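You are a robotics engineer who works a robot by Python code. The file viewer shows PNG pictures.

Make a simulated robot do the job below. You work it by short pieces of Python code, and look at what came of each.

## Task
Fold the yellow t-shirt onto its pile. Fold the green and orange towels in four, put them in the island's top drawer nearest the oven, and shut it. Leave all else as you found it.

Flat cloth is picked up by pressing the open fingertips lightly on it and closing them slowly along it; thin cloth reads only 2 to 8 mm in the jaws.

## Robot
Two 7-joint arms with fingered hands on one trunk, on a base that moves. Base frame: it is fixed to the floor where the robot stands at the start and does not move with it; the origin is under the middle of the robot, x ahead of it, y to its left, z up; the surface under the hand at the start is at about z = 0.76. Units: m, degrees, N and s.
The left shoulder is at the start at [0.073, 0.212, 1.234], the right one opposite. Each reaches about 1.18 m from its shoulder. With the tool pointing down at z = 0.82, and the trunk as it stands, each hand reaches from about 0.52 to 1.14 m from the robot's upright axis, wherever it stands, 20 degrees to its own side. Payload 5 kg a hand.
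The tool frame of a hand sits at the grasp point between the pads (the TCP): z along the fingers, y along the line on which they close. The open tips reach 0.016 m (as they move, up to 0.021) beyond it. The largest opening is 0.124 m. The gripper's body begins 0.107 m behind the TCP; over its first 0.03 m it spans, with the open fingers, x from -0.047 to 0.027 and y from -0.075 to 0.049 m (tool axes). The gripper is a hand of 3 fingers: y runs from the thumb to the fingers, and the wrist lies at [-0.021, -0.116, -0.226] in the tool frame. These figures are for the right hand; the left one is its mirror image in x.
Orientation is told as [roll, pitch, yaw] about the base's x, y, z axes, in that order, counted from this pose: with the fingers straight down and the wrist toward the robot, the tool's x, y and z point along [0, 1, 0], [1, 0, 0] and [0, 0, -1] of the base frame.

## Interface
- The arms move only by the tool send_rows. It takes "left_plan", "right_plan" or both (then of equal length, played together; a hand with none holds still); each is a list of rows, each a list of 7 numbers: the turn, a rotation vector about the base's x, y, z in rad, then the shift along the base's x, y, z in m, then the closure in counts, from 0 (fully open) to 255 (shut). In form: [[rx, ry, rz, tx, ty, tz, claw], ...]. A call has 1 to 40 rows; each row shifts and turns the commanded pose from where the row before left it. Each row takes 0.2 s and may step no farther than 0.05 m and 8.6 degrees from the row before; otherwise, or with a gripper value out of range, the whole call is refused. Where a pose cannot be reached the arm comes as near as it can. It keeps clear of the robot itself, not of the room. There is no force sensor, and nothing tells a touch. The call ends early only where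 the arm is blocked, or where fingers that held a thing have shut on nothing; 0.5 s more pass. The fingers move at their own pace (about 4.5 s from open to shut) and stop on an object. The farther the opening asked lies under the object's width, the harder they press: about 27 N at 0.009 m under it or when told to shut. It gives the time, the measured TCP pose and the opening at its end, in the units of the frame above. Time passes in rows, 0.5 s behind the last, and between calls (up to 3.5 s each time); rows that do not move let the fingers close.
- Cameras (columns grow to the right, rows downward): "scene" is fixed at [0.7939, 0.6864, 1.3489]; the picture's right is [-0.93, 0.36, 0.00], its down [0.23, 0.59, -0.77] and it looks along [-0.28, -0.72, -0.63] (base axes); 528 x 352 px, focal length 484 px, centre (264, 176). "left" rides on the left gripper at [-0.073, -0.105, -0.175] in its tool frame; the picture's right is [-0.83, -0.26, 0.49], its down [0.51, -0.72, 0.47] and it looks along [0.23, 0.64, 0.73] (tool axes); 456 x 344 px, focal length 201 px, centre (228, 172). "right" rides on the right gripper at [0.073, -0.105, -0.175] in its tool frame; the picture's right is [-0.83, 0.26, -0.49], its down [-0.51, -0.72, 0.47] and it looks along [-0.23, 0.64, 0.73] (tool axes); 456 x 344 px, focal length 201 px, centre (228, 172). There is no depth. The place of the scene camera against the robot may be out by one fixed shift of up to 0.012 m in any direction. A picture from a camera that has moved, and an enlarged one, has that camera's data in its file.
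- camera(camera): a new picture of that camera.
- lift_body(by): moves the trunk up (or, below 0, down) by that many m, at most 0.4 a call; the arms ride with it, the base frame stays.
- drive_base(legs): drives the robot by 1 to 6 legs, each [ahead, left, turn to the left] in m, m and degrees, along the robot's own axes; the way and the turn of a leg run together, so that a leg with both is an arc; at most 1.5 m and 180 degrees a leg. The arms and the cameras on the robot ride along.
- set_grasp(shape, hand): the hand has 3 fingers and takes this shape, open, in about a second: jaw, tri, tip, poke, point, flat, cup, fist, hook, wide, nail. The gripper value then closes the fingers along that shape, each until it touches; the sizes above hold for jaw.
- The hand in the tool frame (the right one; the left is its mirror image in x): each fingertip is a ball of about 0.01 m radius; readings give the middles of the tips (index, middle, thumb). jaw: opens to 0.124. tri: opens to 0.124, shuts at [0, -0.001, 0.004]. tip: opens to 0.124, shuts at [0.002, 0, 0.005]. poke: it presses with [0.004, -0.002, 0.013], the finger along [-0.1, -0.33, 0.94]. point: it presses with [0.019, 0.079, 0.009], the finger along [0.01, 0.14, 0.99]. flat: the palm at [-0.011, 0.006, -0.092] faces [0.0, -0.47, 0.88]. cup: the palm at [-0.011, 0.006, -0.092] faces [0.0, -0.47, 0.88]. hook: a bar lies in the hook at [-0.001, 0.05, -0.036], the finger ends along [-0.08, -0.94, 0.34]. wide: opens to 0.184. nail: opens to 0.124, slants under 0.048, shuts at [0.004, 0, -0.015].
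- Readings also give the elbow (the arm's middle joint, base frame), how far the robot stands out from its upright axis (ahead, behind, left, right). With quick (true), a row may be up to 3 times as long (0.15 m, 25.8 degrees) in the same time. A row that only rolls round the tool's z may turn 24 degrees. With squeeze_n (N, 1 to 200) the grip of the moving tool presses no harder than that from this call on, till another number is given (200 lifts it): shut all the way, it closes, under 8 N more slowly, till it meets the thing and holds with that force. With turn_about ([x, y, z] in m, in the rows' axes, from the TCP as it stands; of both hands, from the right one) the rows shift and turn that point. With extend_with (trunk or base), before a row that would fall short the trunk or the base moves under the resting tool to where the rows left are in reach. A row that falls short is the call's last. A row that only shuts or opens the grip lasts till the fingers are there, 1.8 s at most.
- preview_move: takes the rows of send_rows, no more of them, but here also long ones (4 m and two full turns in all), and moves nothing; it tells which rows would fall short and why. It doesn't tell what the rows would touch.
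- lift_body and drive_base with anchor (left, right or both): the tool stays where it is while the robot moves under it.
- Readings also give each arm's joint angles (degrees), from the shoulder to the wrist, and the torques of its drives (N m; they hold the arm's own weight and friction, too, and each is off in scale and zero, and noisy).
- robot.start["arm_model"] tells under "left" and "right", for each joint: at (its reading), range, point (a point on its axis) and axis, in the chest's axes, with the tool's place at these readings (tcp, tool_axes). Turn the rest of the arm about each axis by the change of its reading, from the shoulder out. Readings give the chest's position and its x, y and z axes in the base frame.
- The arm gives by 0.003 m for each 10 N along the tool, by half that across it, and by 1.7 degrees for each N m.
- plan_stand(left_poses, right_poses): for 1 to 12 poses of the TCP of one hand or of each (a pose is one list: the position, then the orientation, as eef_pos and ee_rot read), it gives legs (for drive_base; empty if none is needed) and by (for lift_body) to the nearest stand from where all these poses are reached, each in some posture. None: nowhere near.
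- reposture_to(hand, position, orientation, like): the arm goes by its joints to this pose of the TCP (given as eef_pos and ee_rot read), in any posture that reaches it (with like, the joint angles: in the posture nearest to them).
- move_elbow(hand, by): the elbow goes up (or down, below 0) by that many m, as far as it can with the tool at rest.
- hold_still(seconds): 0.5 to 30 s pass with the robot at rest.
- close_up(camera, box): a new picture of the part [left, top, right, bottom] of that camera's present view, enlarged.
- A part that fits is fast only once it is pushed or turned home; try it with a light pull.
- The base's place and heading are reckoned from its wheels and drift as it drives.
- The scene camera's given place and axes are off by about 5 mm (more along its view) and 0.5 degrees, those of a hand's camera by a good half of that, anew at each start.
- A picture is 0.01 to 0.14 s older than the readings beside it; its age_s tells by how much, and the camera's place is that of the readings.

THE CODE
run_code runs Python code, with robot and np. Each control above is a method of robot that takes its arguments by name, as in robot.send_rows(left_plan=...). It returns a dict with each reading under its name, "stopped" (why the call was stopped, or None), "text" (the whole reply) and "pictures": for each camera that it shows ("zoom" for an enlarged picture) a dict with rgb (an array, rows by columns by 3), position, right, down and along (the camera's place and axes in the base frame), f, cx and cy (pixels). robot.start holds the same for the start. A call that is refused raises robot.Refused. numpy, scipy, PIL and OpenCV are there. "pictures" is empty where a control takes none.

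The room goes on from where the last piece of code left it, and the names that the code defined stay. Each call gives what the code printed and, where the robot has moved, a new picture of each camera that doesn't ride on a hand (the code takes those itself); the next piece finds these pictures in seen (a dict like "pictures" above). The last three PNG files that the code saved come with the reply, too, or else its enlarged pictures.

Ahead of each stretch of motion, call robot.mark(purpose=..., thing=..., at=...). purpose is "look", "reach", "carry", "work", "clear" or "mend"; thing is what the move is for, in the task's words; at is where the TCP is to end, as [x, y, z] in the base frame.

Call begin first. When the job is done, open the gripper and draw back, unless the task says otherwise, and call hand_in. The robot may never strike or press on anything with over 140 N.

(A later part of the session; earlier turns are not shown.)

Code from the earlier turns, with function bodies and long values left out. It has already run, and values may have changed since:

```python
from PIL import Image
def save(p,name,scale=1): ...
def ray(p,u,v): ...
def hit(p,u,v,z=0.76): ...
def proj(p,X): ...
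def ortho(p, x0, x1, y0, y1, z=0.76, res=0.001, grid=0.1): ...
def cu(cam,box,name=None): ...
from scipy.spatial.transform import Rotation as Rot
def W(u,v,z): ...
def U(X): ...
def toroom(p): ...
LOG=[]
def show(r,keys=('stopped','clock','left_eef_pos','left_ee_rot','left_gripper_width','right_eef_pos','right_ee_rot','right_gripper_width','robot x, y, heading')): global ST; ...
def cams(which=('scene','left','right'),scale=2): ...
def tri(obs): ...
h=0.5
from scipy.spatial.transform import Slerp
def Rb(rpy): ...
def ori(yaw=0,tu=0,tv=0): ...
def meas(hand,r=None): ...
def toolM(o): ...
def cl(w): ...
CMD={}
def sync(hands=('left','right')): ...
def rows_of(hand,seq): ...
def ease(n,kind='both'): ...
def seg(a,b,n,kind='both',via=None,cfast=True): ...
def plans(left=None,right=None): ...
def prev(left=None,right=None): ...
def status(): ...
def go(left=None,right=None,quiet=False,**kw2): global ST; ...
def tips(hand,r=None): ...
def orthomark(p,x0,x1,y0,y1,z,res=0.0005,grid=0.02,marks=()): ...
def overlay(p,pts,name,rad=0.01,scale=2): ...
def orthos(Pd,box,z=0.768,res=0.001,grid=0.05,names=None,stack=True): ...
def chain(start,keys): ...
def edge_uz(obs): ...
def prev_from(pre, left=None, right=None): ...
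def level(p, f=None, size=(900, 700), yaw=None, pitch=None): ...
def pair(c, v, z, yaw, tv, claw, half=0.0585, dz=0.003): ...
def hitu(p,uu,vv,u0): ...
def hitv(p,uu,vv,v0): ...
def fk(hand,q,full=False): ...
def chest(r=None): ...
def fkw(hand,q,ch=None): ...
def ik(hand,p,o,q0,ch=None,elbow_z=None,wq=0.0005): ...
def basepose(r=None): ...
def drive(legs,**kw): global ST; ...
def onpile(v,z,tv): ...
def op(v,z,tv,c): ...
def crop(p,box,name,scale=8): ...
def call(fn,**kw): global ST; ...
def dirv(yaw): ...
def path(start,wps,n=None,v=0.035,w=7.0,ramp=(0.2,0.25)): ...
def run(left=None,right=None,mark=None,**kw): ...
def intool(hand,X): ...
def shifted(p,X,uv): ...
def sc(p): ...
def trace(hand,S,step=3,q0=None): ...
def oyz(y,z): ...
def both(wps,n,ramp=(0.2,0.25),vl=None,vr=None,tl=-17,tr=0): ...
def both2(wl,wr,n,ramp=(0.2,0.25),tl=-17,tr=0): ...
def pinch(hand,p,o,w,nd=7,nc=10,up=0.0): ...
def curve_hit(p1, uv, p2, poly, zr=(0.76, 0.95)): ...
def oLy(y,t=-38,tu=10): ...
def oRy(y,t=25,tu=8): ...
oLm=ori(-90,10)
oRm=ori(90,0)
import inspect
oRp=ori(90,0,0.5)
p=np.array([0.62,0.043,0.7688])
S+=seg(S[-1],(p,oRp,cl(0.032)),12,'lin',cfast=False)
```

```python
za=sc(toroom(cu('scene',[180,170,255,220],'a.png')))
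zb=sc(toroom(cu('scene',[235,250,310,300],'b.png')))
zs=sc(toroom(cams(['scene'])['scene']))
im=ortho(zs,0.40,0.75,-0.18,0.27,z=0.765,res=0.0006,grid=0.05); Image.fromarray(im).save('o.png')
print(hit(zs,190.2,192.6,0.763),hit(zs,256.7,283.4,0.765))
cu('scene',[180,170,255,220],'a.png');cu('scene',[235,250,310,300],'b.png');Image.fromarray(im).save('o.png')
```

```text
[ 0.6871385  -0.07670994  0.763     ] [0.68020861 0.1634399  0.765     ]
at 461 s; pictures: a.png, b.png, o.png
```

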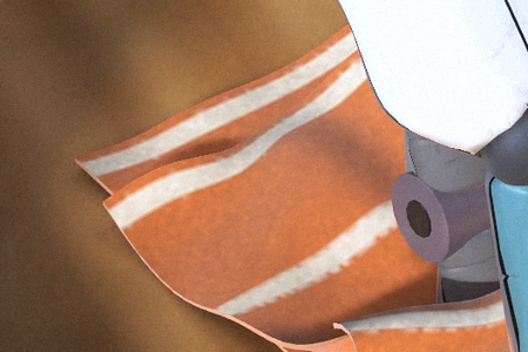

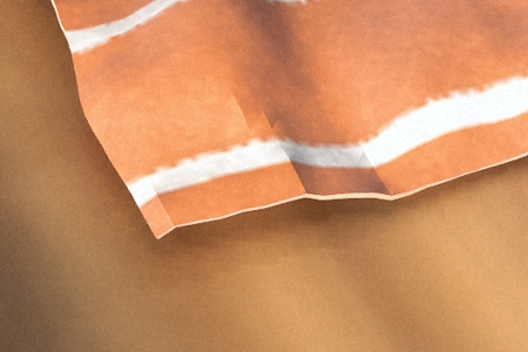

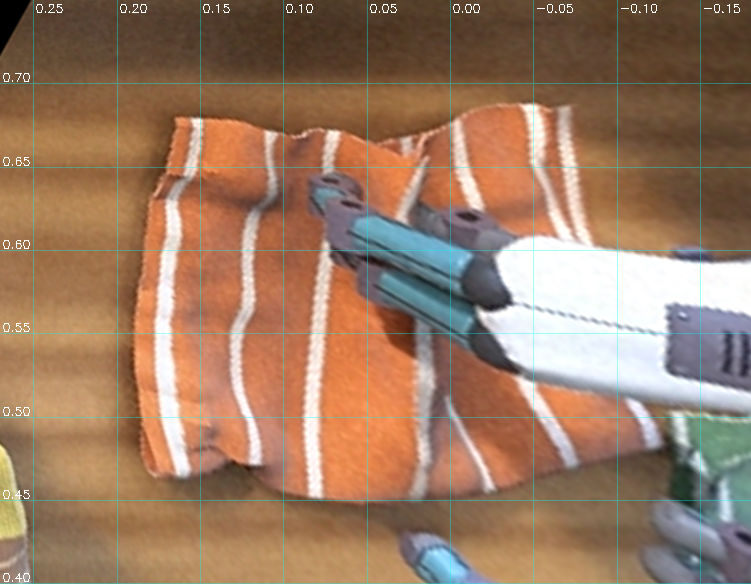

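```python
p=np.array([0.62,0.044,0.7705])
S=seg(CMD['right'],(p,oRm,255.),7,'lin',cfast=False)+[(p,oRm,255.)]*2
S+=seg(S[-1],(p+[0.003,0,0.035],oRm,255.),6,'both')
run(None,S,mark=('reach','orange towel',p))
P=cams(['right'])
cu('scene',[195,180,285,240],'a.png');cu('scene',[180,150,330,300],'b.png')
```

```text
right_plan 15 max step 0.007 0.1
every row is in reach
right fingertips at the last pose, as now bent (base frame): [[0.6, 0.152, 0.802], [0.622, 0.157, 0.802], [0.613, 0.117, 0.804]]
left uvz [0.4975 0.0474 0.8736] err mm [ 0.5 -0.6 -1.4] rot err [-0.   0.2  0.3] w 0.0988 
   q [104.0, 36.8, -90.7, 109.7, 91.7, -49.7, -40.4] tq [41.58, 5.64, 20.74, 0.95, 0.55, 0.84, 0.34] 
   tips [[-0.0096, 0.0578, 0.0049], [0.0164, 0.0577, 0.0047], [-0.0001, -0.0598, 0.0038]] elbow [0.22  0.52  1.143]
right uvz [0.6234 0.045  0.8057] err mm [0.4 1.  0.2] rot err [-0.1  0.1 -0.3] w 0.0077 
   q [110.7, 43.2, -105.5, 93.4, 106.1, -37.9, -36.6] tq [50.29, -0.41, 14.94, 2.26, 0.8, 0.8, -0.03] 
   tips [[0.0092, 0.0133, 0.0042], [-0.0159, 0.0114, 0.0039], [0.002, -0.0076, 0.0012]] elbow [ 0.449 -0.437  1.184]
stopped None clock 464.8 chest [-0.057 -0.04   1.246]
at 465 s; pictures: scene, right.png, a.png, b.png
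```

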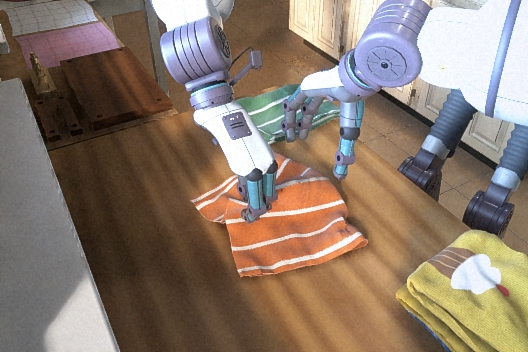

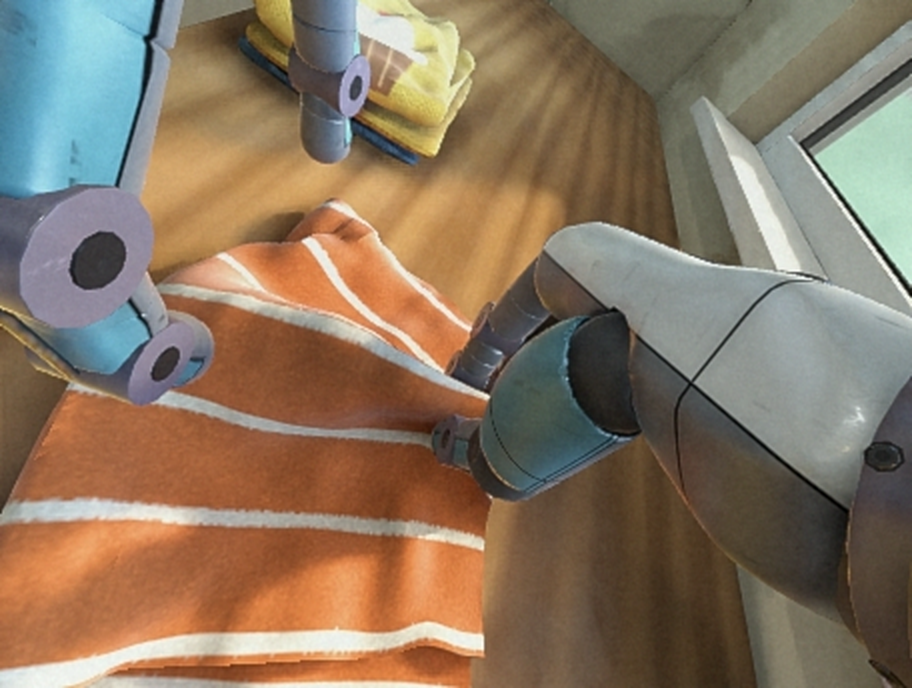

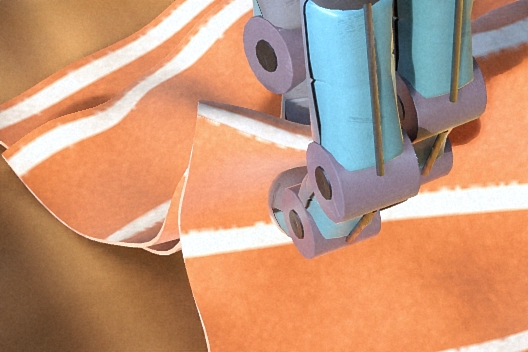

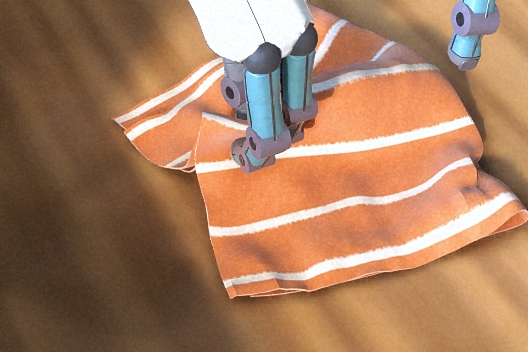

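```python
p=np.array([0.634,0.046,0.873])
S=seg(CMD['right'],(p,oRm,255.),7,'both')
run(None,S,mark=('work','orange towel',p))
P=cams(['scene','left','right'])
```

```text
right_plan 7 max step 0.013 0.0
every row is in reach
right fingertips at the last pose, as now bent (base frame): [[0.611, 0.149, 0.869], [0.634, 0.152, 0.869], [0.62, 0.129, 0.872]]
left uvz [0.4975 0.0474 0.8735] err mm [ 0.5 -0.6 -1.5] rot err [-0.   0.2  0.3] w 0.0988 
   q [104.3, 36.8, -90.6, 109.8, 91.7, -49.9, -40.3] tq [41.22, 5.04, 20.81, 1.05, 0.52, 0.92, 0.39] 
   tips [[-0.0096, 0.0578, 0.0049], [0.0164, 0.0577, 0.0047], [-0.0001, -0.0598, 0.0038]] elbow [0.22  0.52  1.142]
right uvz [0.6342 0.0466 0.8738] err mm [0.2 0.6 0.8] rot err [-0.1  0.1 -0.3] w 0.0077 
   q [115.6, 44.3, -103.7, 94.9, 108.2, -42.6, -35.0] tq [49.69, -0.93, 16.22, 1.54, 1.04, 0.78, 0.04] 
   tips [[0.0092, 0.0133, 0.0042], [-0.0159, 0.0114, 0.0039], [0.002, -0.0076, 0.0012]] elbow [ 0.449 -0.445  1.214]
stopped None clock 466.8 chest [-0.056 -0.04   1.244]
at 467 s; pictures: scene, scene.png, left.png, right.png
```

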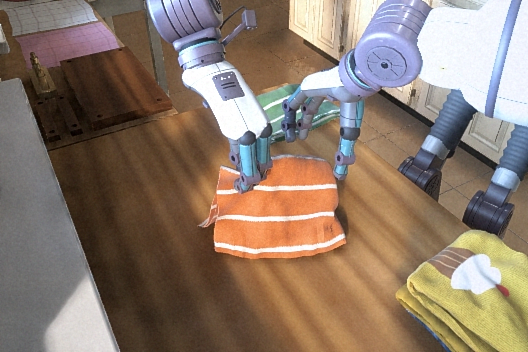

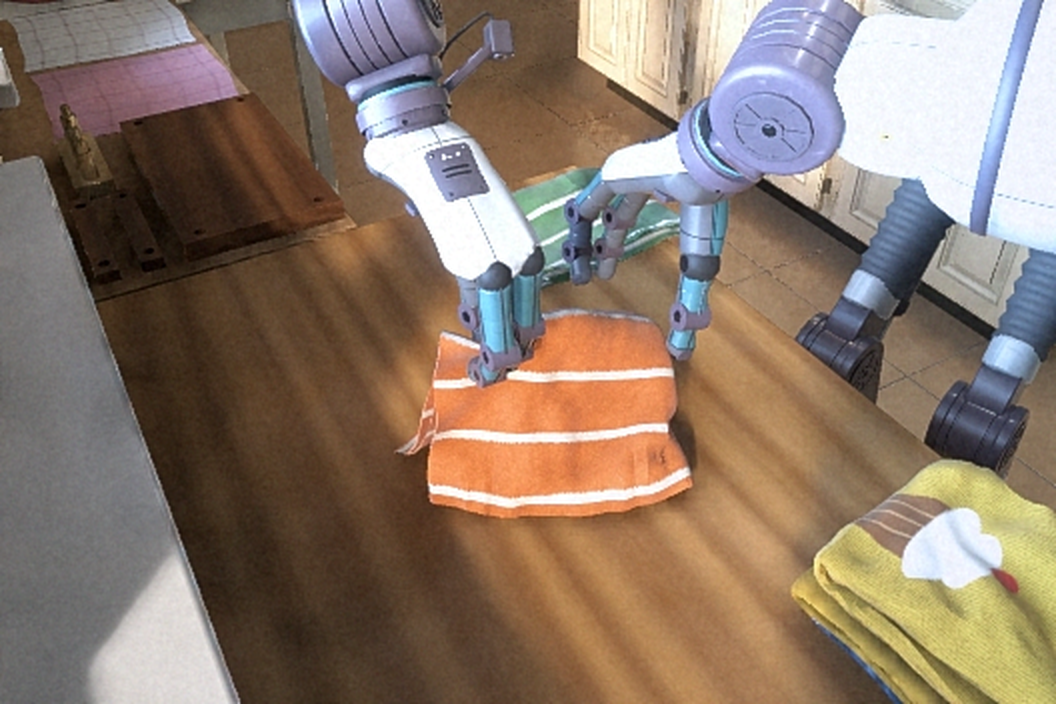

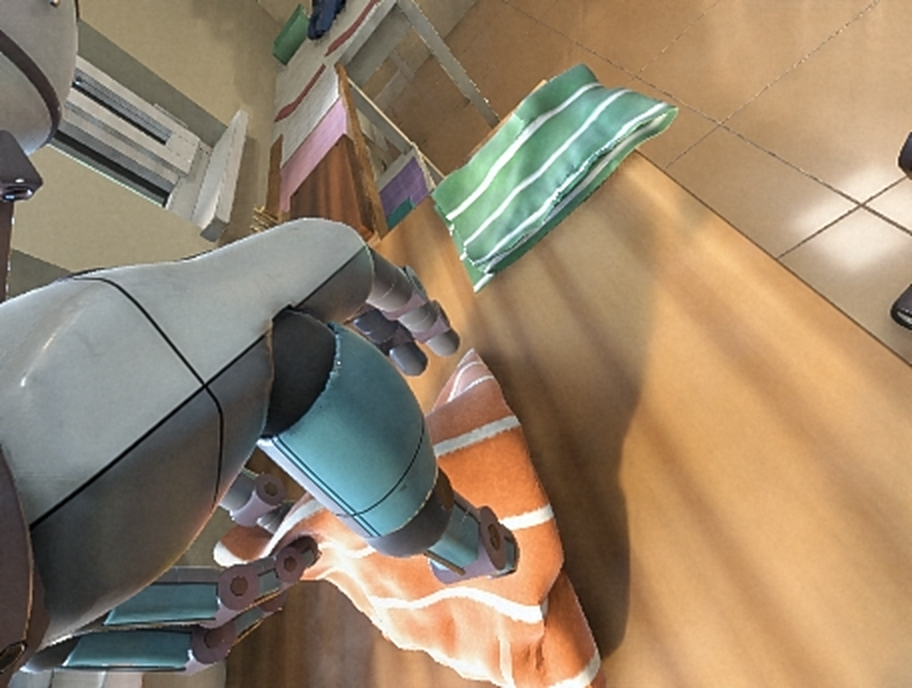

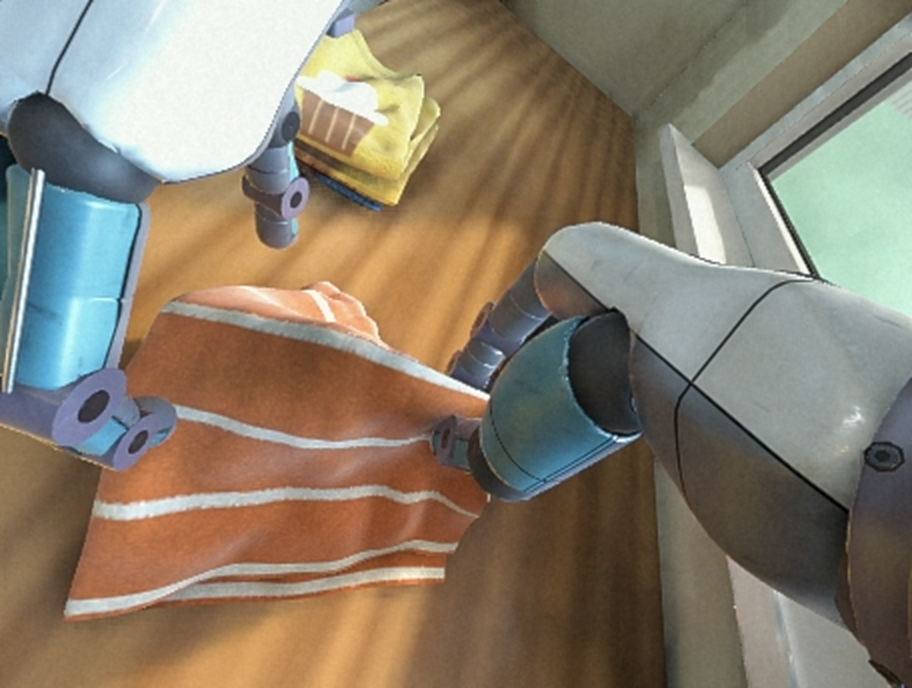

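```python
ps=sc(toroom(P['scene'])); pl=toroom(P['left']); pr=toroom(P['right'])
print('s4 end',tri([(ps,658*h,322*h),(pl,520*h,422*h),(pr,163*h,306*h)]))
print('s4 end LR',tri([(pl,520*h,422*h),(pr,163*h,306*h)]))
print('s5 end',tri([(ps,673*h,372*h),(pl,551*h,512*h)]))
print('s6 end',tri([(ps,668*h,427*h),(pl,546*h,615*h)]))
print('s2 end',tri([(pl,470*h,363*h),(pr,95*h,510*h)]))
s4r=[(163,306),(210,313),(280,328),(330,340),(380,355),(430,372),(485,398)]
for uv in [(440,448),(470,438),(500,428),(520,422)]:
    print('s4',uv,curve_hit(pl,uv,pr,s4r,(0.78,0.93)))
s5s=[(505,376),(560,376),(620,374),(673,372)]
for uv in [(505,524),(530,519),(551,512)]:
    print('s5',uv,curve_hit(pl,uv,ps,s5s,(0.76,0.93)))
s3r=[(140,405),(178,412),(220,422),(260,435),(300,441),(350,443),(400,442),(430,438)]
for uv in [(455,398),(470,385),(487,376)]:
    print('s3',uv,curve_hit(pl,uv,pr,s3r,(0.76,0.93)))
print('corner A near',hit(pr,65*h,618*h,0.765),'corner B near',hit(ps,692*h,487*h,0.765))
print(tips('left'))
```

```text
s4 end (array([0.47573137, 0.0474661 , 0.83880365]), [[-0.1, 0.3], [-0.3, -0.1], [-0.5, -0.4]])
s4 end LR (array([0.47587013, 0.04755562, 0.83809682]), [[-0.1, 0.2], [-0.3, 0.0]])
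s5 end (array([0.48791072, 0.09128782, 0.81989463]), [[0.7, 0.6], [-1.1, -0.9]])
s6 end (array([0.51971247, 0.1312375 , 0.80506448]), [[0.8, 0.6], [-1.3, -1.1]])
s2 end (array([ 0.5075866 , -0.03741579,  0.80564363]), [[0.3, -0.8], [2.1, -0.4]])
s4 (440, 448) (array([0.5161, 0.0478, 0.8635]), np.float64(0.3))
s4 (470, 438) (array([0.5005, 0.0481, 0.855 ]), np.float64(0.2))
s4 (500, 428) (array([0.4856, 0.0475, 0.845 ]), np.float64(0.0))
s4 (520, 422) (array([0.4757, 0.0474, 0.838 ]), np.float64(0.5))
s5 (505, 524) (array([0.5113, 0.0896, 0.829 ]), np.float64(0.1))
s5 (530, 519) (array([0.4974, 0.0925, 0.826 ]), np.float64(0.1))
s5 (551, 512) (array([0.4872, 0.0925, 0.8195]), np.float64(1.8))
s3 (455, 398) (array([0.5133, 0.0053, 0.836 ]), np.float64(0.1))
s3 (470, 385) (array([0.5002, 0.0023, 0.834 ]), np.float64(0.2))
s3 (487, 376) (array([ 4.893e-01, -7.000e-04,  8.270e-01]), np.float64(11.8))
corner A near [ 0.51774993 -0.07728748  0.765     ] corner B near [0.51635747 0.16365703 0.765     ]
[array([ 0.48922672, -0.0104726 ,  0.86703749]), array([ 0.51481241, -0.01023863,  0.87166002]), array([0.49778499, 0.10717383, 0.86973843])]
at 467 s; pictures: none, as the robot has not moved
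```

```python
p=np.array([0.511,0.0475,0.816])
S=seg(CMD['left'],(p,oLm,CMD['left'][2]),6,'both',via=[0.508,0.0475,0.85])
S+=seg(S[-1],(p+[-0.002,0,0.017],oLm,cl(0.022)),15,'lin',cfast=False)
run(S,None,mark=('reach','orange towel',p))
P=cams(['scene','left','right'])
```

```text
left_plan 21 max step 0.013 0.0
every row is in reach
left fingertips at the last pose, as now bent (base frame): [[0.498, 0.061, 0.825], [0.523, 0.065, 0.829], [0.49, 0.179, 0.828]]
left uvz [0.5105 0.0472 0.831 ] err mm [ 1.5 -0.3 -2. ] rot err [-0.   0.2  0.3] w 0.0247 
   q [101.2, 35.3, -91.5, 105.9, 90.6, -48.1, -43.4] tq [42.13, 5.44, 20.61, 1.56, 0.55, 0.87, 0.36] 
   tips [[-0.0074, 0.016, 0.004], [0.015, 0.0197, 0.0043], [-0.0012, -0.0181, 0.002]] elbow [0.224 0.51  1.118]
right uvz [0.634  0.0466 0.8736] err mm [-0.   0.6  0.6] rot err [-0.1  0.1 -0.3] w 0.0077 
   q [115.6, 44.3, -103.7, 94.9, 108.3, -42.6, -35.0] tq [50.88, -0.67, 15.31, 0.33, 0.78, 0.89, 0.07] 
   tips [[0.0092, 0.0133, 0.0042], [-0.0159, 0.0114, 0.0039], [0.002, -0.0076, 0.0012]] elbow [ 0.449 -0.445  1.214]
stopped None clock 471.5 chest [-0.056 -0.04   1.244]
at 472 s; pictures: scene, scene.png, left.png, right.png
```

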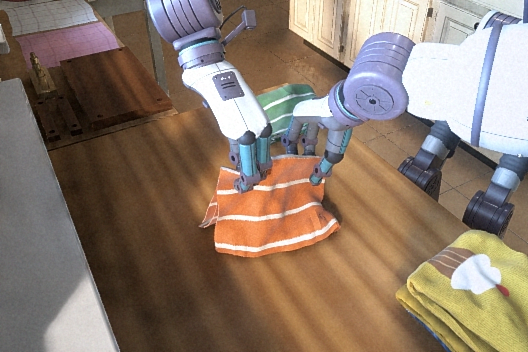

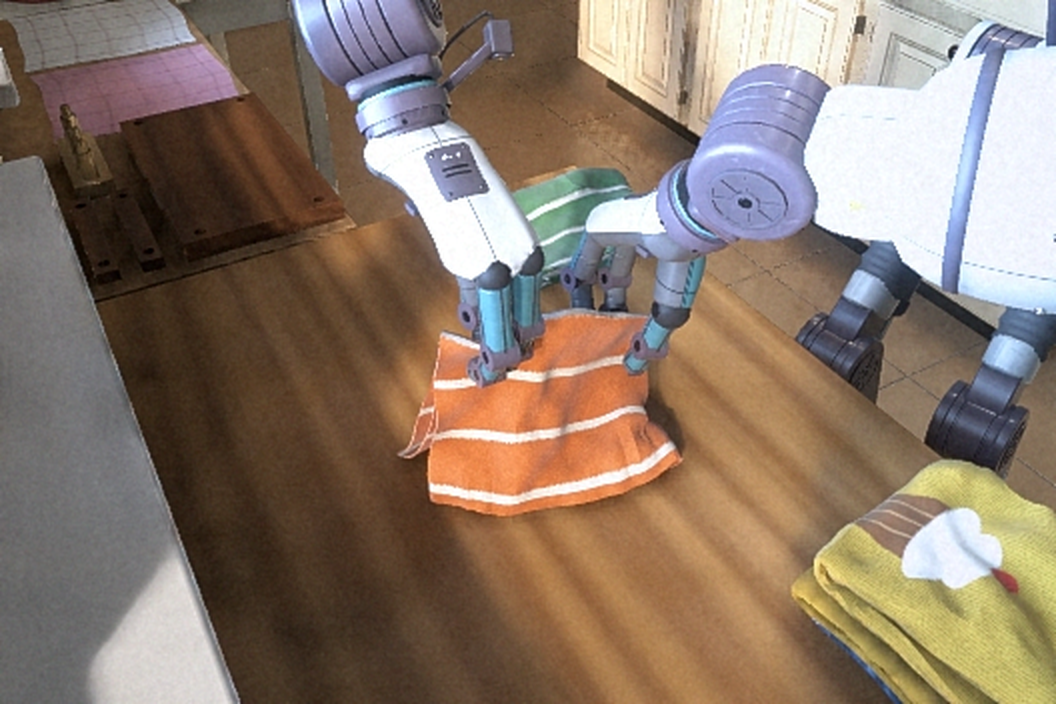

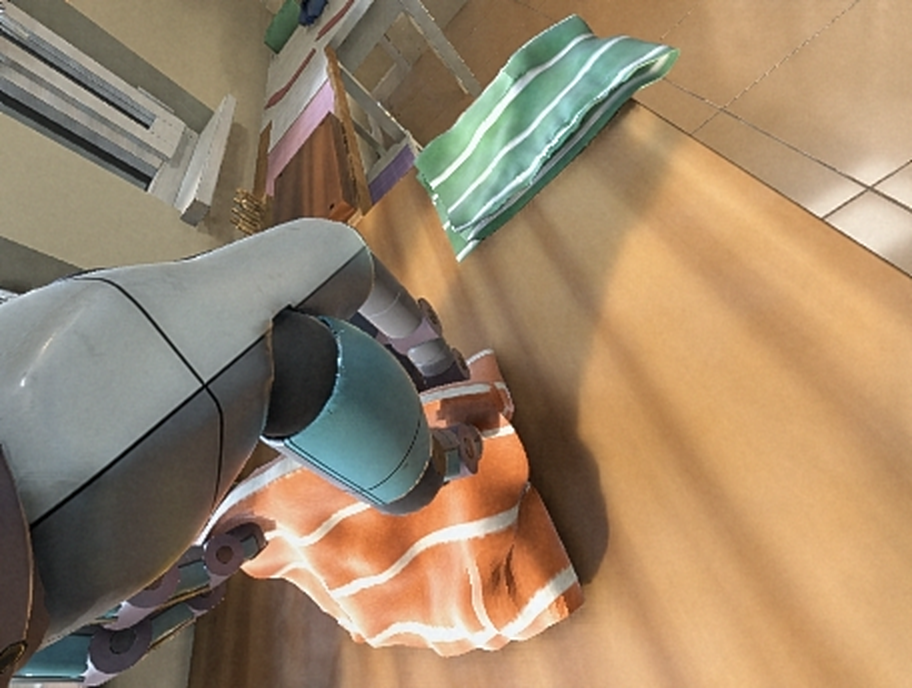

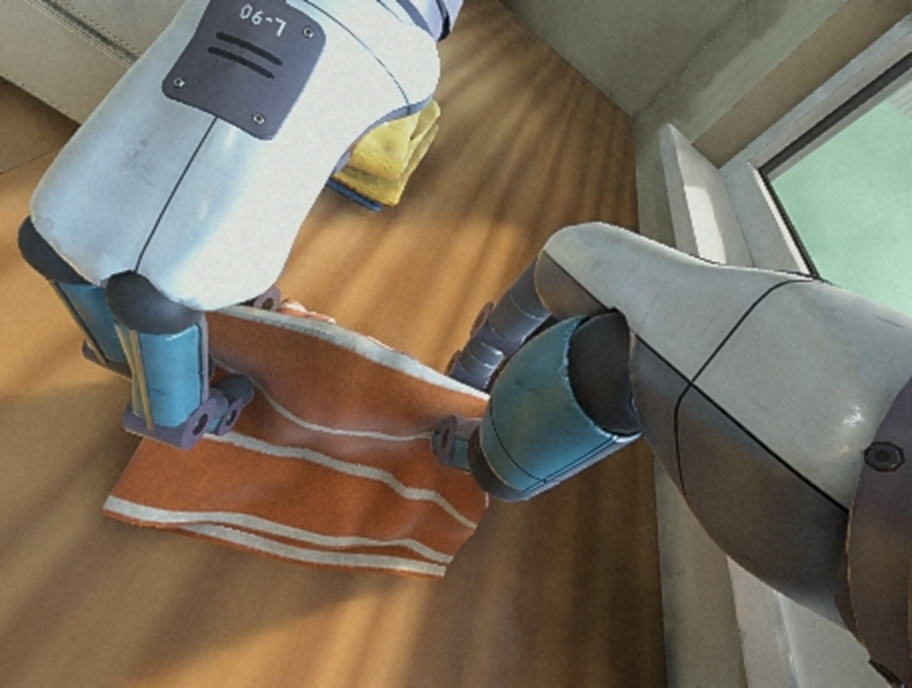

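```python
for i in range(68,75):
    r=LOG[i]; print(i,r['clock'],U(r['chest position']).round(3),r['left_joint angles'],r['right_joint angles'],U(r['left_elbow']).round(2),U(r['right_elbow']).round(2),np.round(r['left_ee_rot']))
print(basepose())
Lw=[((0.508,0.0475,0.84),oLm,255.),((0.50,0.047,0.895),ori(-90,-5,0),255.),((0.32,0.0,0.90),ori(-90,-5,5),255.),((0.32,-0.10,0.87),ori(-90,-8,20),255.),((0.32,-0.26,0.81),ori(-90,-10,28),255.)]
Rw=[((0.634,0.046,0.873),oRm,255.),((0.632,0.046,0.90),oRm,255.),((0.453,0.0,0.905),ori(90,0,5),255.),((0.453,-0.10,0.873),ori(90,0,20),255.),((0.453,-0.265,0.81),ori(90,0,26),255.)]
L=path(CMD['left'],Lw,n=36);R=path(CMD['right'],Rw,n=36)
trace('left',L,4);trace('right',R,4)
prev(L,R)
zs=sc(toroom(P['scene']))
im=ortho(toroom(P['left']),0.2,0.6,-0.4,0.0,z=0.775,res=0.0006,grid=0.05); Image.fromarray(im).save('o.png')
```

```text
68 283.7 [-0.133 -0.06   1.245] [92.0, 13.3, -79.1, 91.4, 82.8, -61.8, -30.3] [107.2, 56.5, -97.4, 89.5, 117.6, -50.8, -60.8] [0.23 0.33 1.04] [ 0.32 -0.55  1.18] [  0.  -0. -78.]
69 291.4 [-0.132 -0.061  1.244] [93.7, 13.1, -77.7, 92.2, 83.9, -63.7, -29.1] [111.3, 56.6, -96.2, 89.2, 118.6, -55.2, -58.8] [0.23 0.33 1.05] [ 0.32 -0.55  1.2 ] [  0.  -0. -78.]
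70 297.5 [-0.132 -0.06   1.244] [91.8, 13.1, -78.4, 89.1, 83.7, -62.2, -32.8] [111.3, 56.6, -96.2, 89.2, 118.6, -55.2, -58.8] [0.23 0.33 1.04] [ 0.32 -0.55  1.2 ] [  0.  -0. -78.]
71 302.2 [-0.133 -0.06   1.245] [92.4, 28.8, -76.3, 118.1, 83.9, -66.1, -21.4] [116.1, 61.1, -100.7, 115.6, 101.1, -45.5, -28.2] [0.16 0.44 1.06] [ 0.3  -0.58  1.22] [  0.  -0. -82.]
72 304.2 [-0.133 -0.06   1.245] [92.0, 25.3, -76.5, 108.8, 97.0, -71.1, -23.6] [116.3, 61.4, -101.8, 115.6, 101.3, -44.7, -29.1] [0.18 0.42 1.05] [ 0.29 -0.58  1.22] [-15.   0. -82.]
73 308.0 [-0.132 -0.06   1.245] [96.3, -8.6, -92.8, 85.2, 81.2, -81.2, -4.5] [87.3, 80.8, -92.1, 100.1, 158.7, -45.8, -107.0] [0.28 0.16 1.07] [ 0.15 -0.69  1.18] [-13.  28. -82.]
74 312.5 [-0.132 -0.061  1.244] [102.7, 6.1, -86.0, 111.1, 64.8, -67.2, 19.7] [106.8, 81.7, -89.9, 109.3, 108.2, -44.0, -32.7] [0.27 0.28 1.11] [ 0.16 -0.69  1.22] [  2.   4. -62.]
[-0.11345893 -0.05590708 14.6       ]
0 [0.508 0.048 0.839] q [102.  36. -91. 107.  91. -48. -43.] err 0.0 0.0 elbow [0.22 0.51 1.12] wrist [0.49 0.16 1.06]
4 [0.504 0.047 0.878] q [104.  34. -89. 104. 101. -56. -43.] err 0.0 0.0 elbow [0.24 0.5  1.14] wrist [0.52 0.16 1.1 ]
8 [0.466 0.043 0.897] q [106.  34. -89. 106. 105. -60. -38.] err 0.0 0.0 elbow [0.24 0.51 1.15] wrist [0.51 0.15 1.12]
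12 [0.393 0.03  0.899] q [107.  37. -91. 118.  99. -58. -29.] err 0.0 0.0 elbow [0.22 0.52 1.16] wrist [0.43 0.14 1.13]
16 [0.323 0.006 0.9  ] q [107.  37. -94. 127.  91. -57. -17.] err 0.0 0.0 elbow [0.22 0.52 1.16] wrist [0.36 0.1  1.13]
20 [ 0.32  -0.062  0.883] q [110.  22. -97. 123.  86. -64.  -3.] err 0.0 0.0 elbow [0.3  0.43 1.17] wrist [ 0.37 -0.01  1.13]
24 [ 0.32  -0.132  0.859] q [ 110.    9. -100.  115.   85.  -68.    4.] err 0.0 0.0 elbow [0.35 0.33 1.16] wrist [ 0.37 -0.11  1.11]
28 [ 0.32  -0.199  0.835] q [ 108.   -1. -101.  106.   85.  -69.    7.] err 0.0 0.0 elbow [0.37 0.25 1.15] wrist [ 0.38 -0.19  1.08]
32 [ 0.32  -0.243  0.817] q [ 107.   -7. -102.  100.   85.  -70.    8.] err 0.0 0.0 elbow [0.38 0.2  1.14] wrist [ 0.38 -0.24  1.06]
35 [ 0.32 -0.26  0.81] q [ 106.  -10. -103.   97.   85.  -71.    8.] err 0.0 0.0 elbow [0.38 0.18 1.14] wrist [ 0.38 -0.26  1.06]
0 [0.634 0.046 0.878] q [ 116.   44. -103.   95.  109.  -43.  -35.] err 0.0 0.0 elbow [ 0.45 -0.45  1.22] wrist [ 0.66 -0.07  1.1 ]
4 [0.616 0.044 0.902] q [ 118.   46. -103.   99.  108.  -43.  -33.] err 0.0 0.0 elbow [ 0.44 -0.46  1.23] wrist [ 0.64 -0.07  1.13]
8 [0.554 0.035 0.904] q [ 119.   51. -106.  110.  102.  -39.  -25.] err 0.0 0.0 elbow [ 0.42 -0.49  1.23] wrist [ 0.58 -0.09  1.12]
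12 [0.488 0.021 0.905] q [ 120.   55. -108.  120.   94.  -36.  -16.] err 0.0 0.0 elbow [ 0.4  -0.52  1.24] wrist [ 0.51 -0.11  1.12]
16 [ 0.453 -0.022  0.9  ] q [ 117.   65. -108.  126.   96.  -31.  -23.] err 0.0 0.0 elbow [ 0.35 -0.58  1.22] wrist [ 0.47 -0.17  1.1 ]
20 [ 0.453 -0.086  0.878] q [ 107.   75. -103.  125.  118.  -27.  -55.] err 0.0 0.0 elbow [ 0.28 -0.64  1.2 ] wrist [ 0.47 -0.27  1.06]
24 [ 0.453 -0.149  0.856] q [ 99.  82. -99. 121. 137. -30. -79.] err 0.0 0.0 elbow [ 0.23 -0.67  1.2 ] wrist [ 0.47 -0.34  1.02]
28 [ 0.453 -0.209  0.833] q [ 94.  86. -98. 117. 150. -35. -97.] err 0.0 0.0 elbow [ 0.2  -0.68  1.2 ] wrist [ 0.47 -0.41  0.99]
32 [ 0.453 -0.249  0.816] q [  92.   88.  -99.  113.  157.  -40. -106.] err 0.0 0.0 elbow [ 0.18 -0.69  1.21] wrist [ 0.47 -0.45  0.97]
35 [ 0.453 -0.265  0.81 ] q [  91.   88.  -99.  111.  160.  -41. -110.] err 0.0 0.0 elbow [ 0.18 -0.69  1.21] wrist [ 0.47 -0.47  0.96]
left_plan 36 max step 0.019 3.4
right_plan 36 max step 0.017 2.9
every row is in reach
left fingertips at the last pose, as now bent (base frame): [[0.347, -0.223, 0.8], [0.37, -0.22, 0.795], [0.352, -0.197, 0.813]]
right fingertips at the last pose, as now bent (base frame): [[0.477, -0.184, 0.812], [0.5, -0.182, 0.812], [0.486, -0.203, 0.806]]
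at 472 s; pictures: scene, o.png
```

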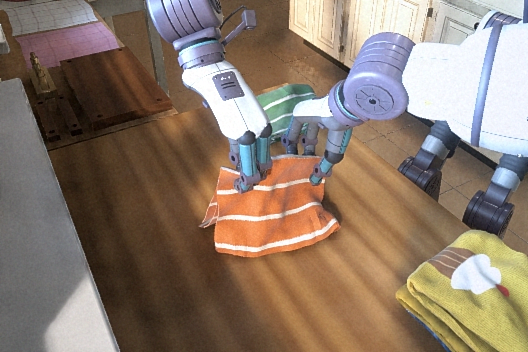

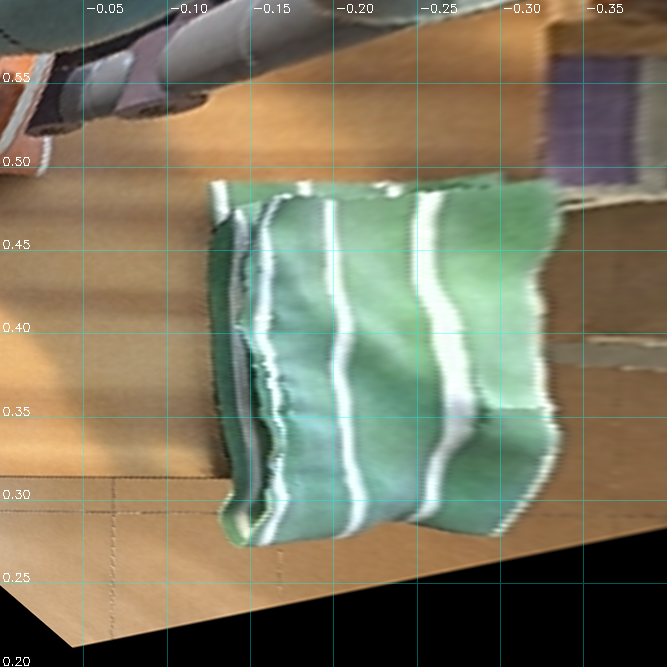

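```python
ZL=toroom(cu('left',[200,0,360,135],'a.png'))
ZS=sc(toroom(cu('scene',[235,70,355,150],'b.png')))
for nm in ['P27','P26']:
    g=globals()[nm]; print(nm,type(g),list(g.keys())[:8])
```

```text
P27 <class 'dict'> ['left', 'right']
P26 <class 'dict'> ['left', 'right']
at 472 s; pictures: a.png, b.png
```

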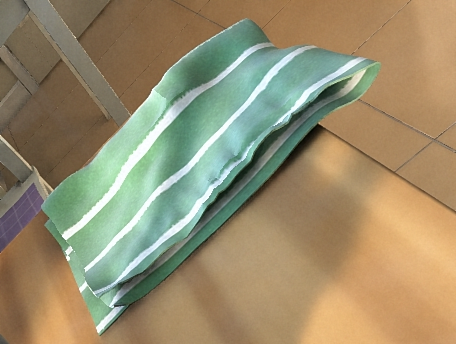

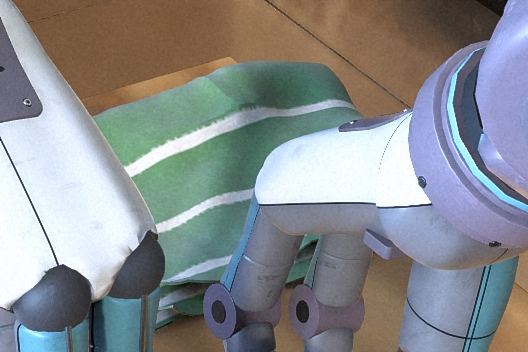

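```python
def chit(p1,uv,p2,poly,zr=(0.75,0.86)):
    return curve_hit(p1,(uv[0]/h,uv[1]/h),p2,np.array(poly)/h,zr)
s3=[(127,172),(160,155),(190,140),(220,128),(245,117),(280,113),(310,108),(335,103),(355,108)]
for uv in [(110,197),(135,162),(160,128),(180,105),(205,88),(230,68),(250,50),(272,45)]:
    print('s3',uv,chit(ZL,uv,ZS,s3))
s2=[(155,228),(185,214),(215,201),(252,193)]
for uv in [(130,222),(155,195),(180,178),(200,153)]:
    print('s2',uv,chit(ZL,uv,ZS,s2))
print(tri([(ZL,153,92),(ZS,213,72)]))
print(tri([(ZL,247,18),(ZS,325,65)]))
```

```text
s3 (110, 197) (array([ 0.4337, -0.2377,  0.7825]), np.float64(0.2))
s3 (135, 162) (array([ 0.4037, -0.2392,  0.7875]), np.float64(0.1))
s3 (160, 128) (array([ 0.3766, -0.232 ,  0.796 ]), np.float64(0.0))
s3 (180, 105) (array([ 0.3626, -0.1941,  0.8165]), np.float64(0.1))
s3 (205, 88) (array([ 0.3461, -0.1904,  0.8145]), np.float64(0.0))
s3 (230, 68) (array([ 0.3172, -0.2401,  0.786 ]), np.float64(4.7))
s3 (250, 50) (array([ 0.2914, -0.276 ,  0.766 ]), np.float64(12.7))
s3 (272, 45) (array([ 0.2732, -0.2872,  0.75  ]), np.float64(7.7))
s2 (130, 222) (array([ 0.4308, -0.1814,  0.7885]), np.float64(0.1))
s2 (155, 195) (array([ 0.407 , -0.1792,  0.7915]), np.float64(4.8))
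s2 (180, 178) (array([ 0.3863, -0.2112,  0.768 ]), np.float64(5.2))
s2 (200, 153) (array([ 0.3618, -0.2466,  0.75  ]), np.float64(19.4))
(array([ 0.36168353, -0.29067609,  0.79028449]), [[0.4, 1.4], [0.3, -1.9]])
(array([ 0.27578635, -0.30965227,  0.76525248]), [[0.8, 5.6], [1.4, -6.4]])
at 472 s; pictures: none, as the robot has not moved
```

```python
p=np.array([0.510,0.0475,0.841])
L=seg(CMD['left'],(p,oLm,CMD['left'][2]),2,'lin')
L+=seg(L[-1],(p,oLm,255.),5,'lin',cfast=False)+[(p,oLm,255.)]*1
n0=len(L); R=[CMD['right']]*n0
L+=path(L[-1],[((0.495,0.0475,0.885),ori(-90,-2,0),255.),((0.42,0.04,0.903),ori(-90,-5,0),255.),((0.322,0.02,0.903),ori(-90,-5,6),255.)],n=16,w=100)
R+=path(R[-1],[((0.625,0.047,0.897),oRm,255.),((0.552,0.04,0.908),oRm,255.),((0.454,0.02,0.908),ori(90,0,6),255.)],n=16,w=100)
print([round(float(np.linalg.norm(a[0]-b[0])),3) for a,b in zip(L,R)])
print([round(float(b[0][2]-a[0][2]),3) for a,b in zip(L,R)])
```

```text
[0.13, 0.128, 0.128, 0.128, 0.128, 0.128, 0.128, 0.128, 0.127, 0.127, 0.123, 0.116, 0.116, 0.117, 0.118, 0.12, 0.122, 0.124, 0.126, 0.128, 0.129, 0.131, 0.132, 0.132]
[0.036, 0.032, 0.032, 0.032, 0.032, 0.032, 0.032, 0.032, 0.031, 0.03, 0.027, 0.017, 0.012, 0.009, 0.007, 0.005, 0.005, 0.005, 0.005, 0.005, 0.005, 0.005, 0.005, 0.005]
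at 472 s; pictures: none, as the robot has not moved
```

```python
def pair(L0,R0,mids,sep1,oL1,oR1,n,tsep=1.0,ramp=(0.2,0.25),cl_=255.):
    m0=(L0[0]+R0[0])/2; s0=R0[0]-L0[0]
    M=path((m0,L0[1],cl_),[(m,L0[1],cl_) for m in mids],n=n,w=100,ramp=ramp)
    sl_=Slerp([0,1],Rot.concatenate([L0[1],oL1])); sr_=Slerp([0,1],Rot.concatenate([R0[1],oR1]))
    L=[];R=[]
    for i,k in enumerate(M):
        t=min(1,(i+1)/(n*tsep)); t=t*t*(3-2*t); s=s0+(np.array(sep1)-s0)*t
        L.append((k[0]-s/2,sl_(t),cl_)); R.append((k[0]+s/2,sr_(t),cl_))
    return L,R
p=np.array([0.510,0.0475,0.841])
L=seg(CMD['left'],(p,oLm,CMD['left'][2]),2,'lin')
L+=seg(L[-1],(p,oLm,255.),5,'lin',cfast=False)+[(p,oLm,255.)]*1
n0=len(L); R=[CMD['right']]*n0
l,r=pair(L[-1],R[-1],[(0.562,0.047,0.892),(0.49,0.04,0.906),(0.388,0.02,0.906)],(0.132,0,0.005),ori(-90,-5,3),ori(90,0,3),16,tsep=0.55)
L+=l;R+=r
print([round(float(np.linalg.norm(a[0]-b[0])),3) for a,b in zip(L,R)])
run(L,R,mark=('work','orange towel',R[-1][0]))
P=cams(['scene','left','right'])
```

```text
[0.13, 0.128, 0.128, 0.128, 0.128, 0.128, 0.128, 0.128, 0.128, 0.128, 0.129, 0.129, 0.13, 0.131, 0.131, 0.132, 0.132, 0.132, 0.132, 0.132, 0.132, 0.132, 0.132, 0.132]
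left_plan 24 max step 0.018 2.6
right_plan 24 max step 0.016 0.5
every row is in reach
left fingertips at the last pose, as now bent (base frame): [[0.309, 0.052, 0.898], [0.333, 0.052, 0.896], [0.314, 0.081, 0.9]]
right fingertips at the last pose, as now bent (base frame): [[0.437, 0.098, 0.905], [0.46, 0.1, 0.905], [0.446, 0.078, 0.907]]
left uvz [0.3226 0.0194 0.9016] err mm [ 0.6 -0.6 -1.9] rot err [0.3 0.2 0. ] w 0.0065 
   q [107.0, 39.4, -93.7, 127.5, 93.1, -56.0, -19.6] tq [35.93, 4.52, 18.36, 0.86, 0.68, 0.76, 0.37] 
   tips [[-0.0099, 0.0103, 0.0043], [0.0156, 0.0116, 0.0047], [-0.0009, -0.0084, 0.0018]] elbow [0.207 0.536 1.163]
right uvz [0.4545 0.0206 0.9088] err mm [0.5 0.6 0.3] rot err [-0.2 -0.1 -0.2] w 0.0077 
   q [121.7, 55.6, -110.1, 124.8, 88.1, -35.5, -8.6] tq [39.62, -2.38, 14.25, 1.63, 0.45, 1.16, 0.03] 
   tips [[0.0092, 0.0133, 0.0042], [-0.0159, 0.0114, 0.0039], [0.002, -0.0076, 0.0012]] elbow [ 0.4   -0.526  1.247]
stopped None clock 478.6 chest [-0.056 -0.04   1.246]
at 480 s; pictures: scene, scene.png, left.png, right.png
```

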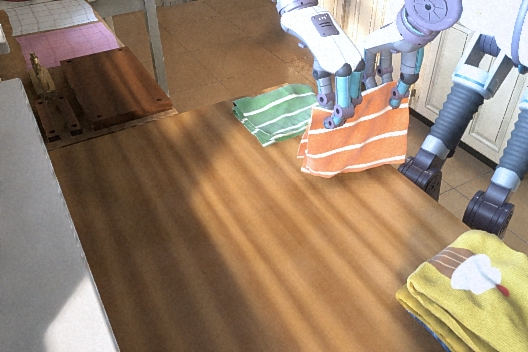

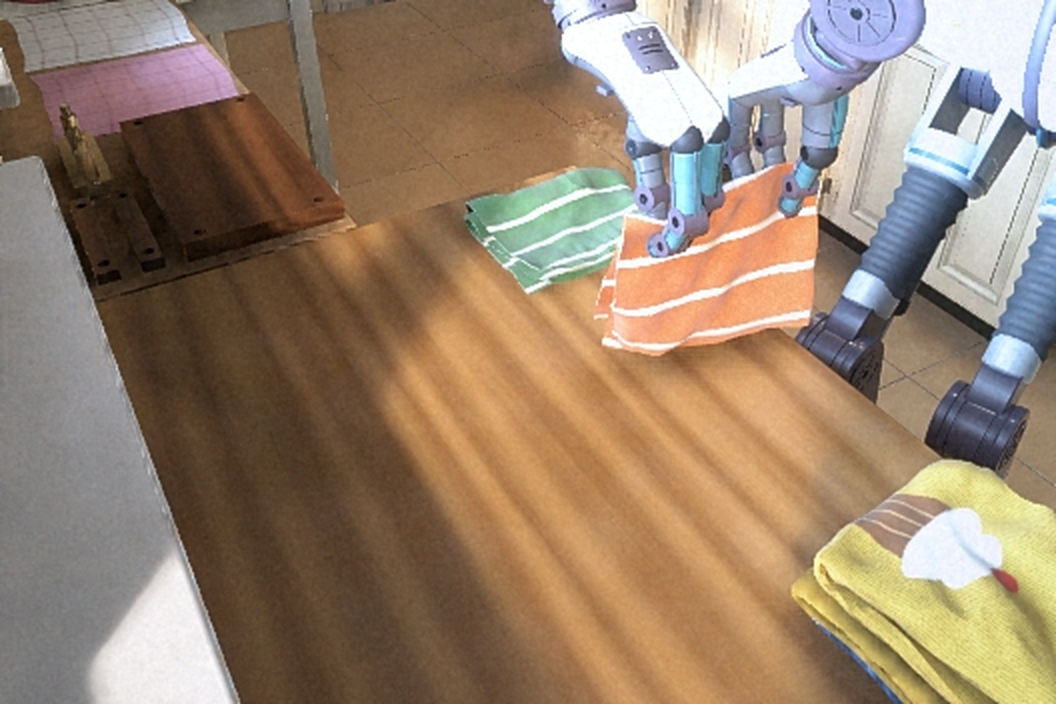

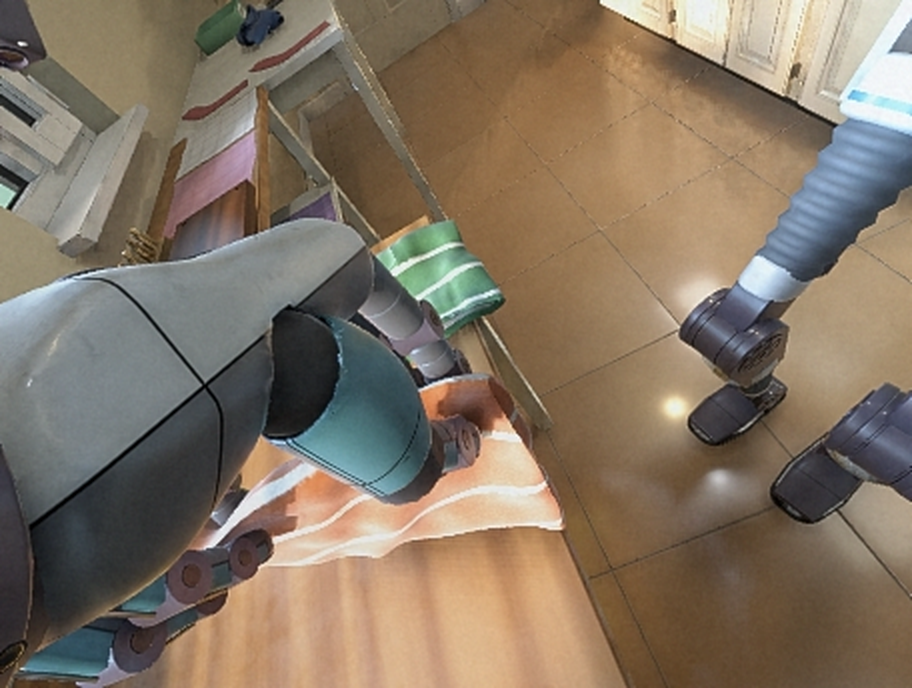

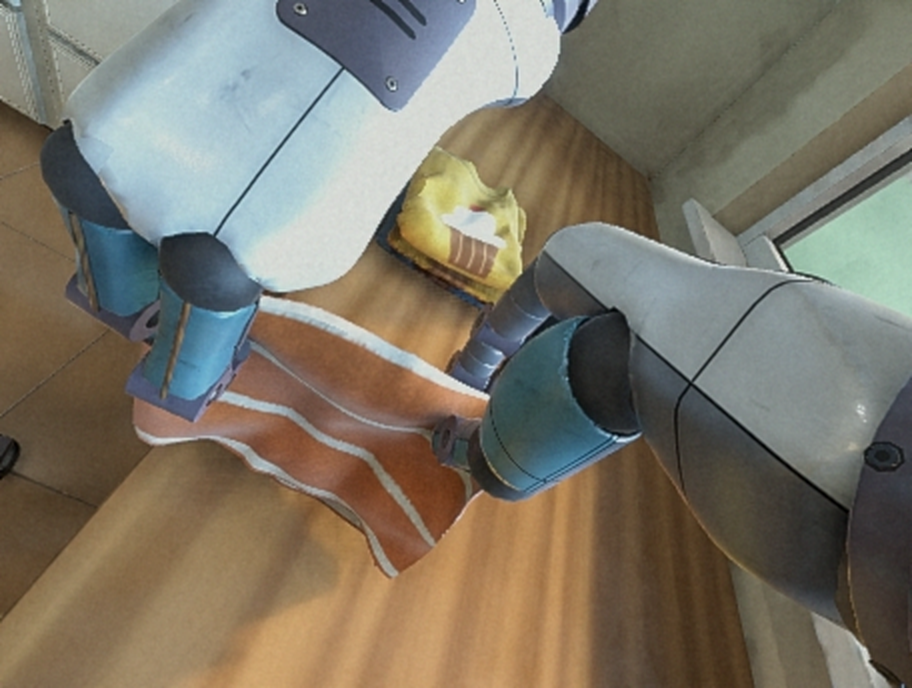

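```python
ps=sc(toroom(P['scene'])); pl=toroom(P['left']); pr=toroom(P['right'])
print('B near',tri([(ps,808*h,325*h),(pl,563*h,527*h)]))
print('A far',tri([(ps,595*h,317*h),(pr,393*h,575*h)]))
print('crest near',tri([(ps,795*h,163*h),(pl,490*h,377*h)]))
cu('scene',[280,70,420,190],'a.png'); cu('right',[50,130,260,300],'b.png'); cu('left',[180,90,300,290],'c.png')
```

```text
B near (array([0.30630169, 0.0632099 , 0.78191742]), [[0.7, 0.4], [-0.9, -0.7]])
A far (array([ 0.48667526, -0.03027524,  0.79686605]), [[0.5, 0.2], [0.4, 0.8]])
crest near (array([0.29512947, 0.0033959 , 0.91666181]), [[3.0, 3.0], [-5.7, -4.9]])
at 480 s; pictures: a.png, b.png, c.png
```

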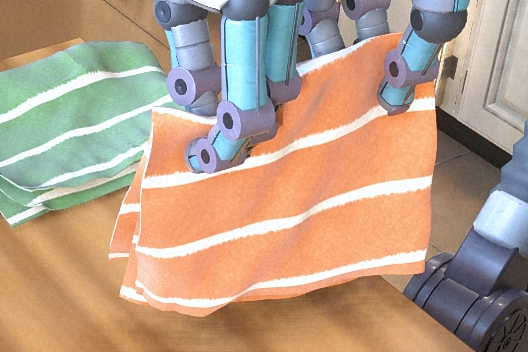

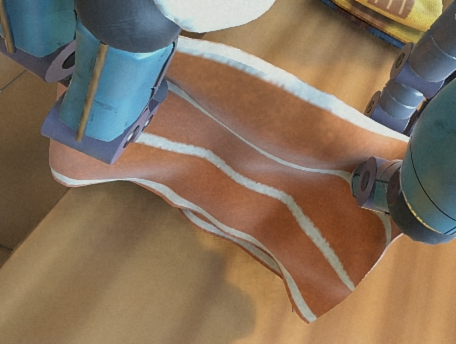

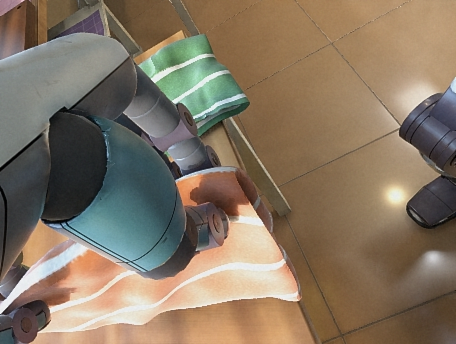

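```python
mids=[(0.374,-0.025,0.897),(0.369,-0.075,0.868),(0.369,-0.125,0.857),(0.369,-0.18,0.854),(0.369,-0.218,0.844),(0.369,-0.246,0.822)]
oL1=ori(-90,-6,30); oR1=ori(90,0,30)
L,R=pair(CMD['left'],CMD['right'],mids,(0.135,-0.003,0.002),oL1,oR1,26,tsep=0.38,ramp=(0.15,0.2))
for a,b in list(zip(L,R))[::2]: print(a[0].round(3),b[0].round(3),np.degrees((b[1]*oRm.inv()).magnitude()).round(0))
trace('left',L,5);trace('right',R,5)
prev(L,R)
```

```text
[0.32  0.016 0.903] [0.452 0.016 0.908] 4.0
[0.314 0.001 0.901] [0.447 0.    0.906] 9.0
[ 0.308 -0.022  0.896] [ 0.441 -0.023  0.9  ] 17.0
[ 0.304 -0.044  0.885] [ 0.438 -0.046  0.888] 24.0
[ 0.302 -0.065  0.871] [ 0.437 -0.068  0.873] 29.0
[ 0.302 -0.089  0.862] [ 0.436 -0.092  0.864] 30.0
[ 0.302 -0.114  0.857] [ 0.436 -0.117  0.859] 30.0
[ 0.302 -0.139  0.855] [ 0.436 -0.142  0.857] 30.0
[ 0.302 -0.165  0.854] [ 0.436 -0.168  0.856] 30.0
[ 0.302 -0.191  0.851] [ 0.436 -0.194  0.853] 30.0
[ 0.302 -0.215  0.844] [ 0.436 -0.218  0.846] 30.0
[ 0.302 -0.233  0.833] [ 0.436 -0.236  0.835] 30.0
[ 0.302 -0.242  0.824] [ 0.436 -0.245  0.826] 30.0
0 [0.32  0.016 0.903] q [107.  39. -94. 128.  92. -56. -18.] err 0.0 0.0 elbow [0.21 0.53 1.17] wrist [0.36 0.12 1.13]
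5 [ 0.306 -0.033  0.892] q [113.  23. -99. 126.  85. -68.   0.] err 0.0 0.0 elbow [0.3  0.43 1.19] wrist [ 0.35 -0.    1.14]
10 [ 0.302 -0.089  0.862] q [ 113.   10. -102.  119.   84.  -73.    8.] err 0.0 0.0 elbow [0.35 0.34 1.19] wrist [ 0.35 -0.1   1.11]
15 [ 0.302 -0.152  0.854] q [ 111.    2. -102.  113.   83.  -73.   10.] err 0.0 0.0 elbow [0.37 0.27 1.18] wrist [ 0.35 -0.16  1.1 ]
20 [ 0.302 -0.215  0.844] q [ 110.   -6. -102.  107.   83.  -73.   11.] err 0.0 0.0 elbow [0.38 0.21 1.17] wrist [ 0.35 -0.23  1.09]
25 [ 0.302 -0.244  0.821] q [ 108.   -9. -104.  102.   82.  -73.   11.] err 0.0 0.0 elbow [0.38 0.18 1.15] wrist [ 0.35 -0.26  1.07]
0 [0.452 0.016 0.908] q [ 121.   57. -110.  125.   89.  -35.  -10.] err 0.0 0.0 elbow [ 0.39 -0.53  1.24] wrist [ 0.47 -0.11  1.13]
5 [ 0.44  -0.035  0.895] q [ 107.   71. -103.  127.  113.  -22.  -47.] err 0.0 0.0 elbow [ 0.31 -0.62  1.2 ] wrist [ 0.46 -0.22  1.06]
10 [ 0.436 -0.092  0.864] q [ 85.  78. -87. 123. 147. -25. -89.] err 0.0 0.0 elbow [ 0.24 -0.66  1.17] wrist [ 0.46 -0.3   1.  ]
15 [ 0.436 -0.155  0.856] q [  81.   84.  -85.  120.  155.  -31. -100.] err 0.0 0.0 elbow [ 0.21 -0.68  1.19] wrist [ 0.46 -0.37  0.99]
20 [ 0.436 -0.218  0.846] q [  79.   88.  -86.  117.  162.  -38. -108.] err 0.0 0.0 elbow [ 0.18 -0.69  1.21] wrist [ 0.46 -0.43  0.98]
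25 [ 0.436 -0.248  0.823] q [  63.   89.  -72.  113.  164.  -41. -114.] err 0.0001 0.1 elbow [ 0.17 -0.69  1.21] wrist [ 0.46 -0.46  0.96]
left_plan 26 max step 0.013 4.1
right_plan 26 max step 0.013 4.1
every row is in reach
left fingertips at the last pose, as now bent (base frame): [[0.326, -0.208, 0.811], [0.35, -0.204, 0.809], [0.332, -0.191, 0.822]]
right fingertips at the last pose, as now bent (base frame): [[0.458, -0.169, 0.826], [0.481, -0.167, 0.826], [0.467, -0.188, 0.819]]
at 480 s; pictures: scene
```

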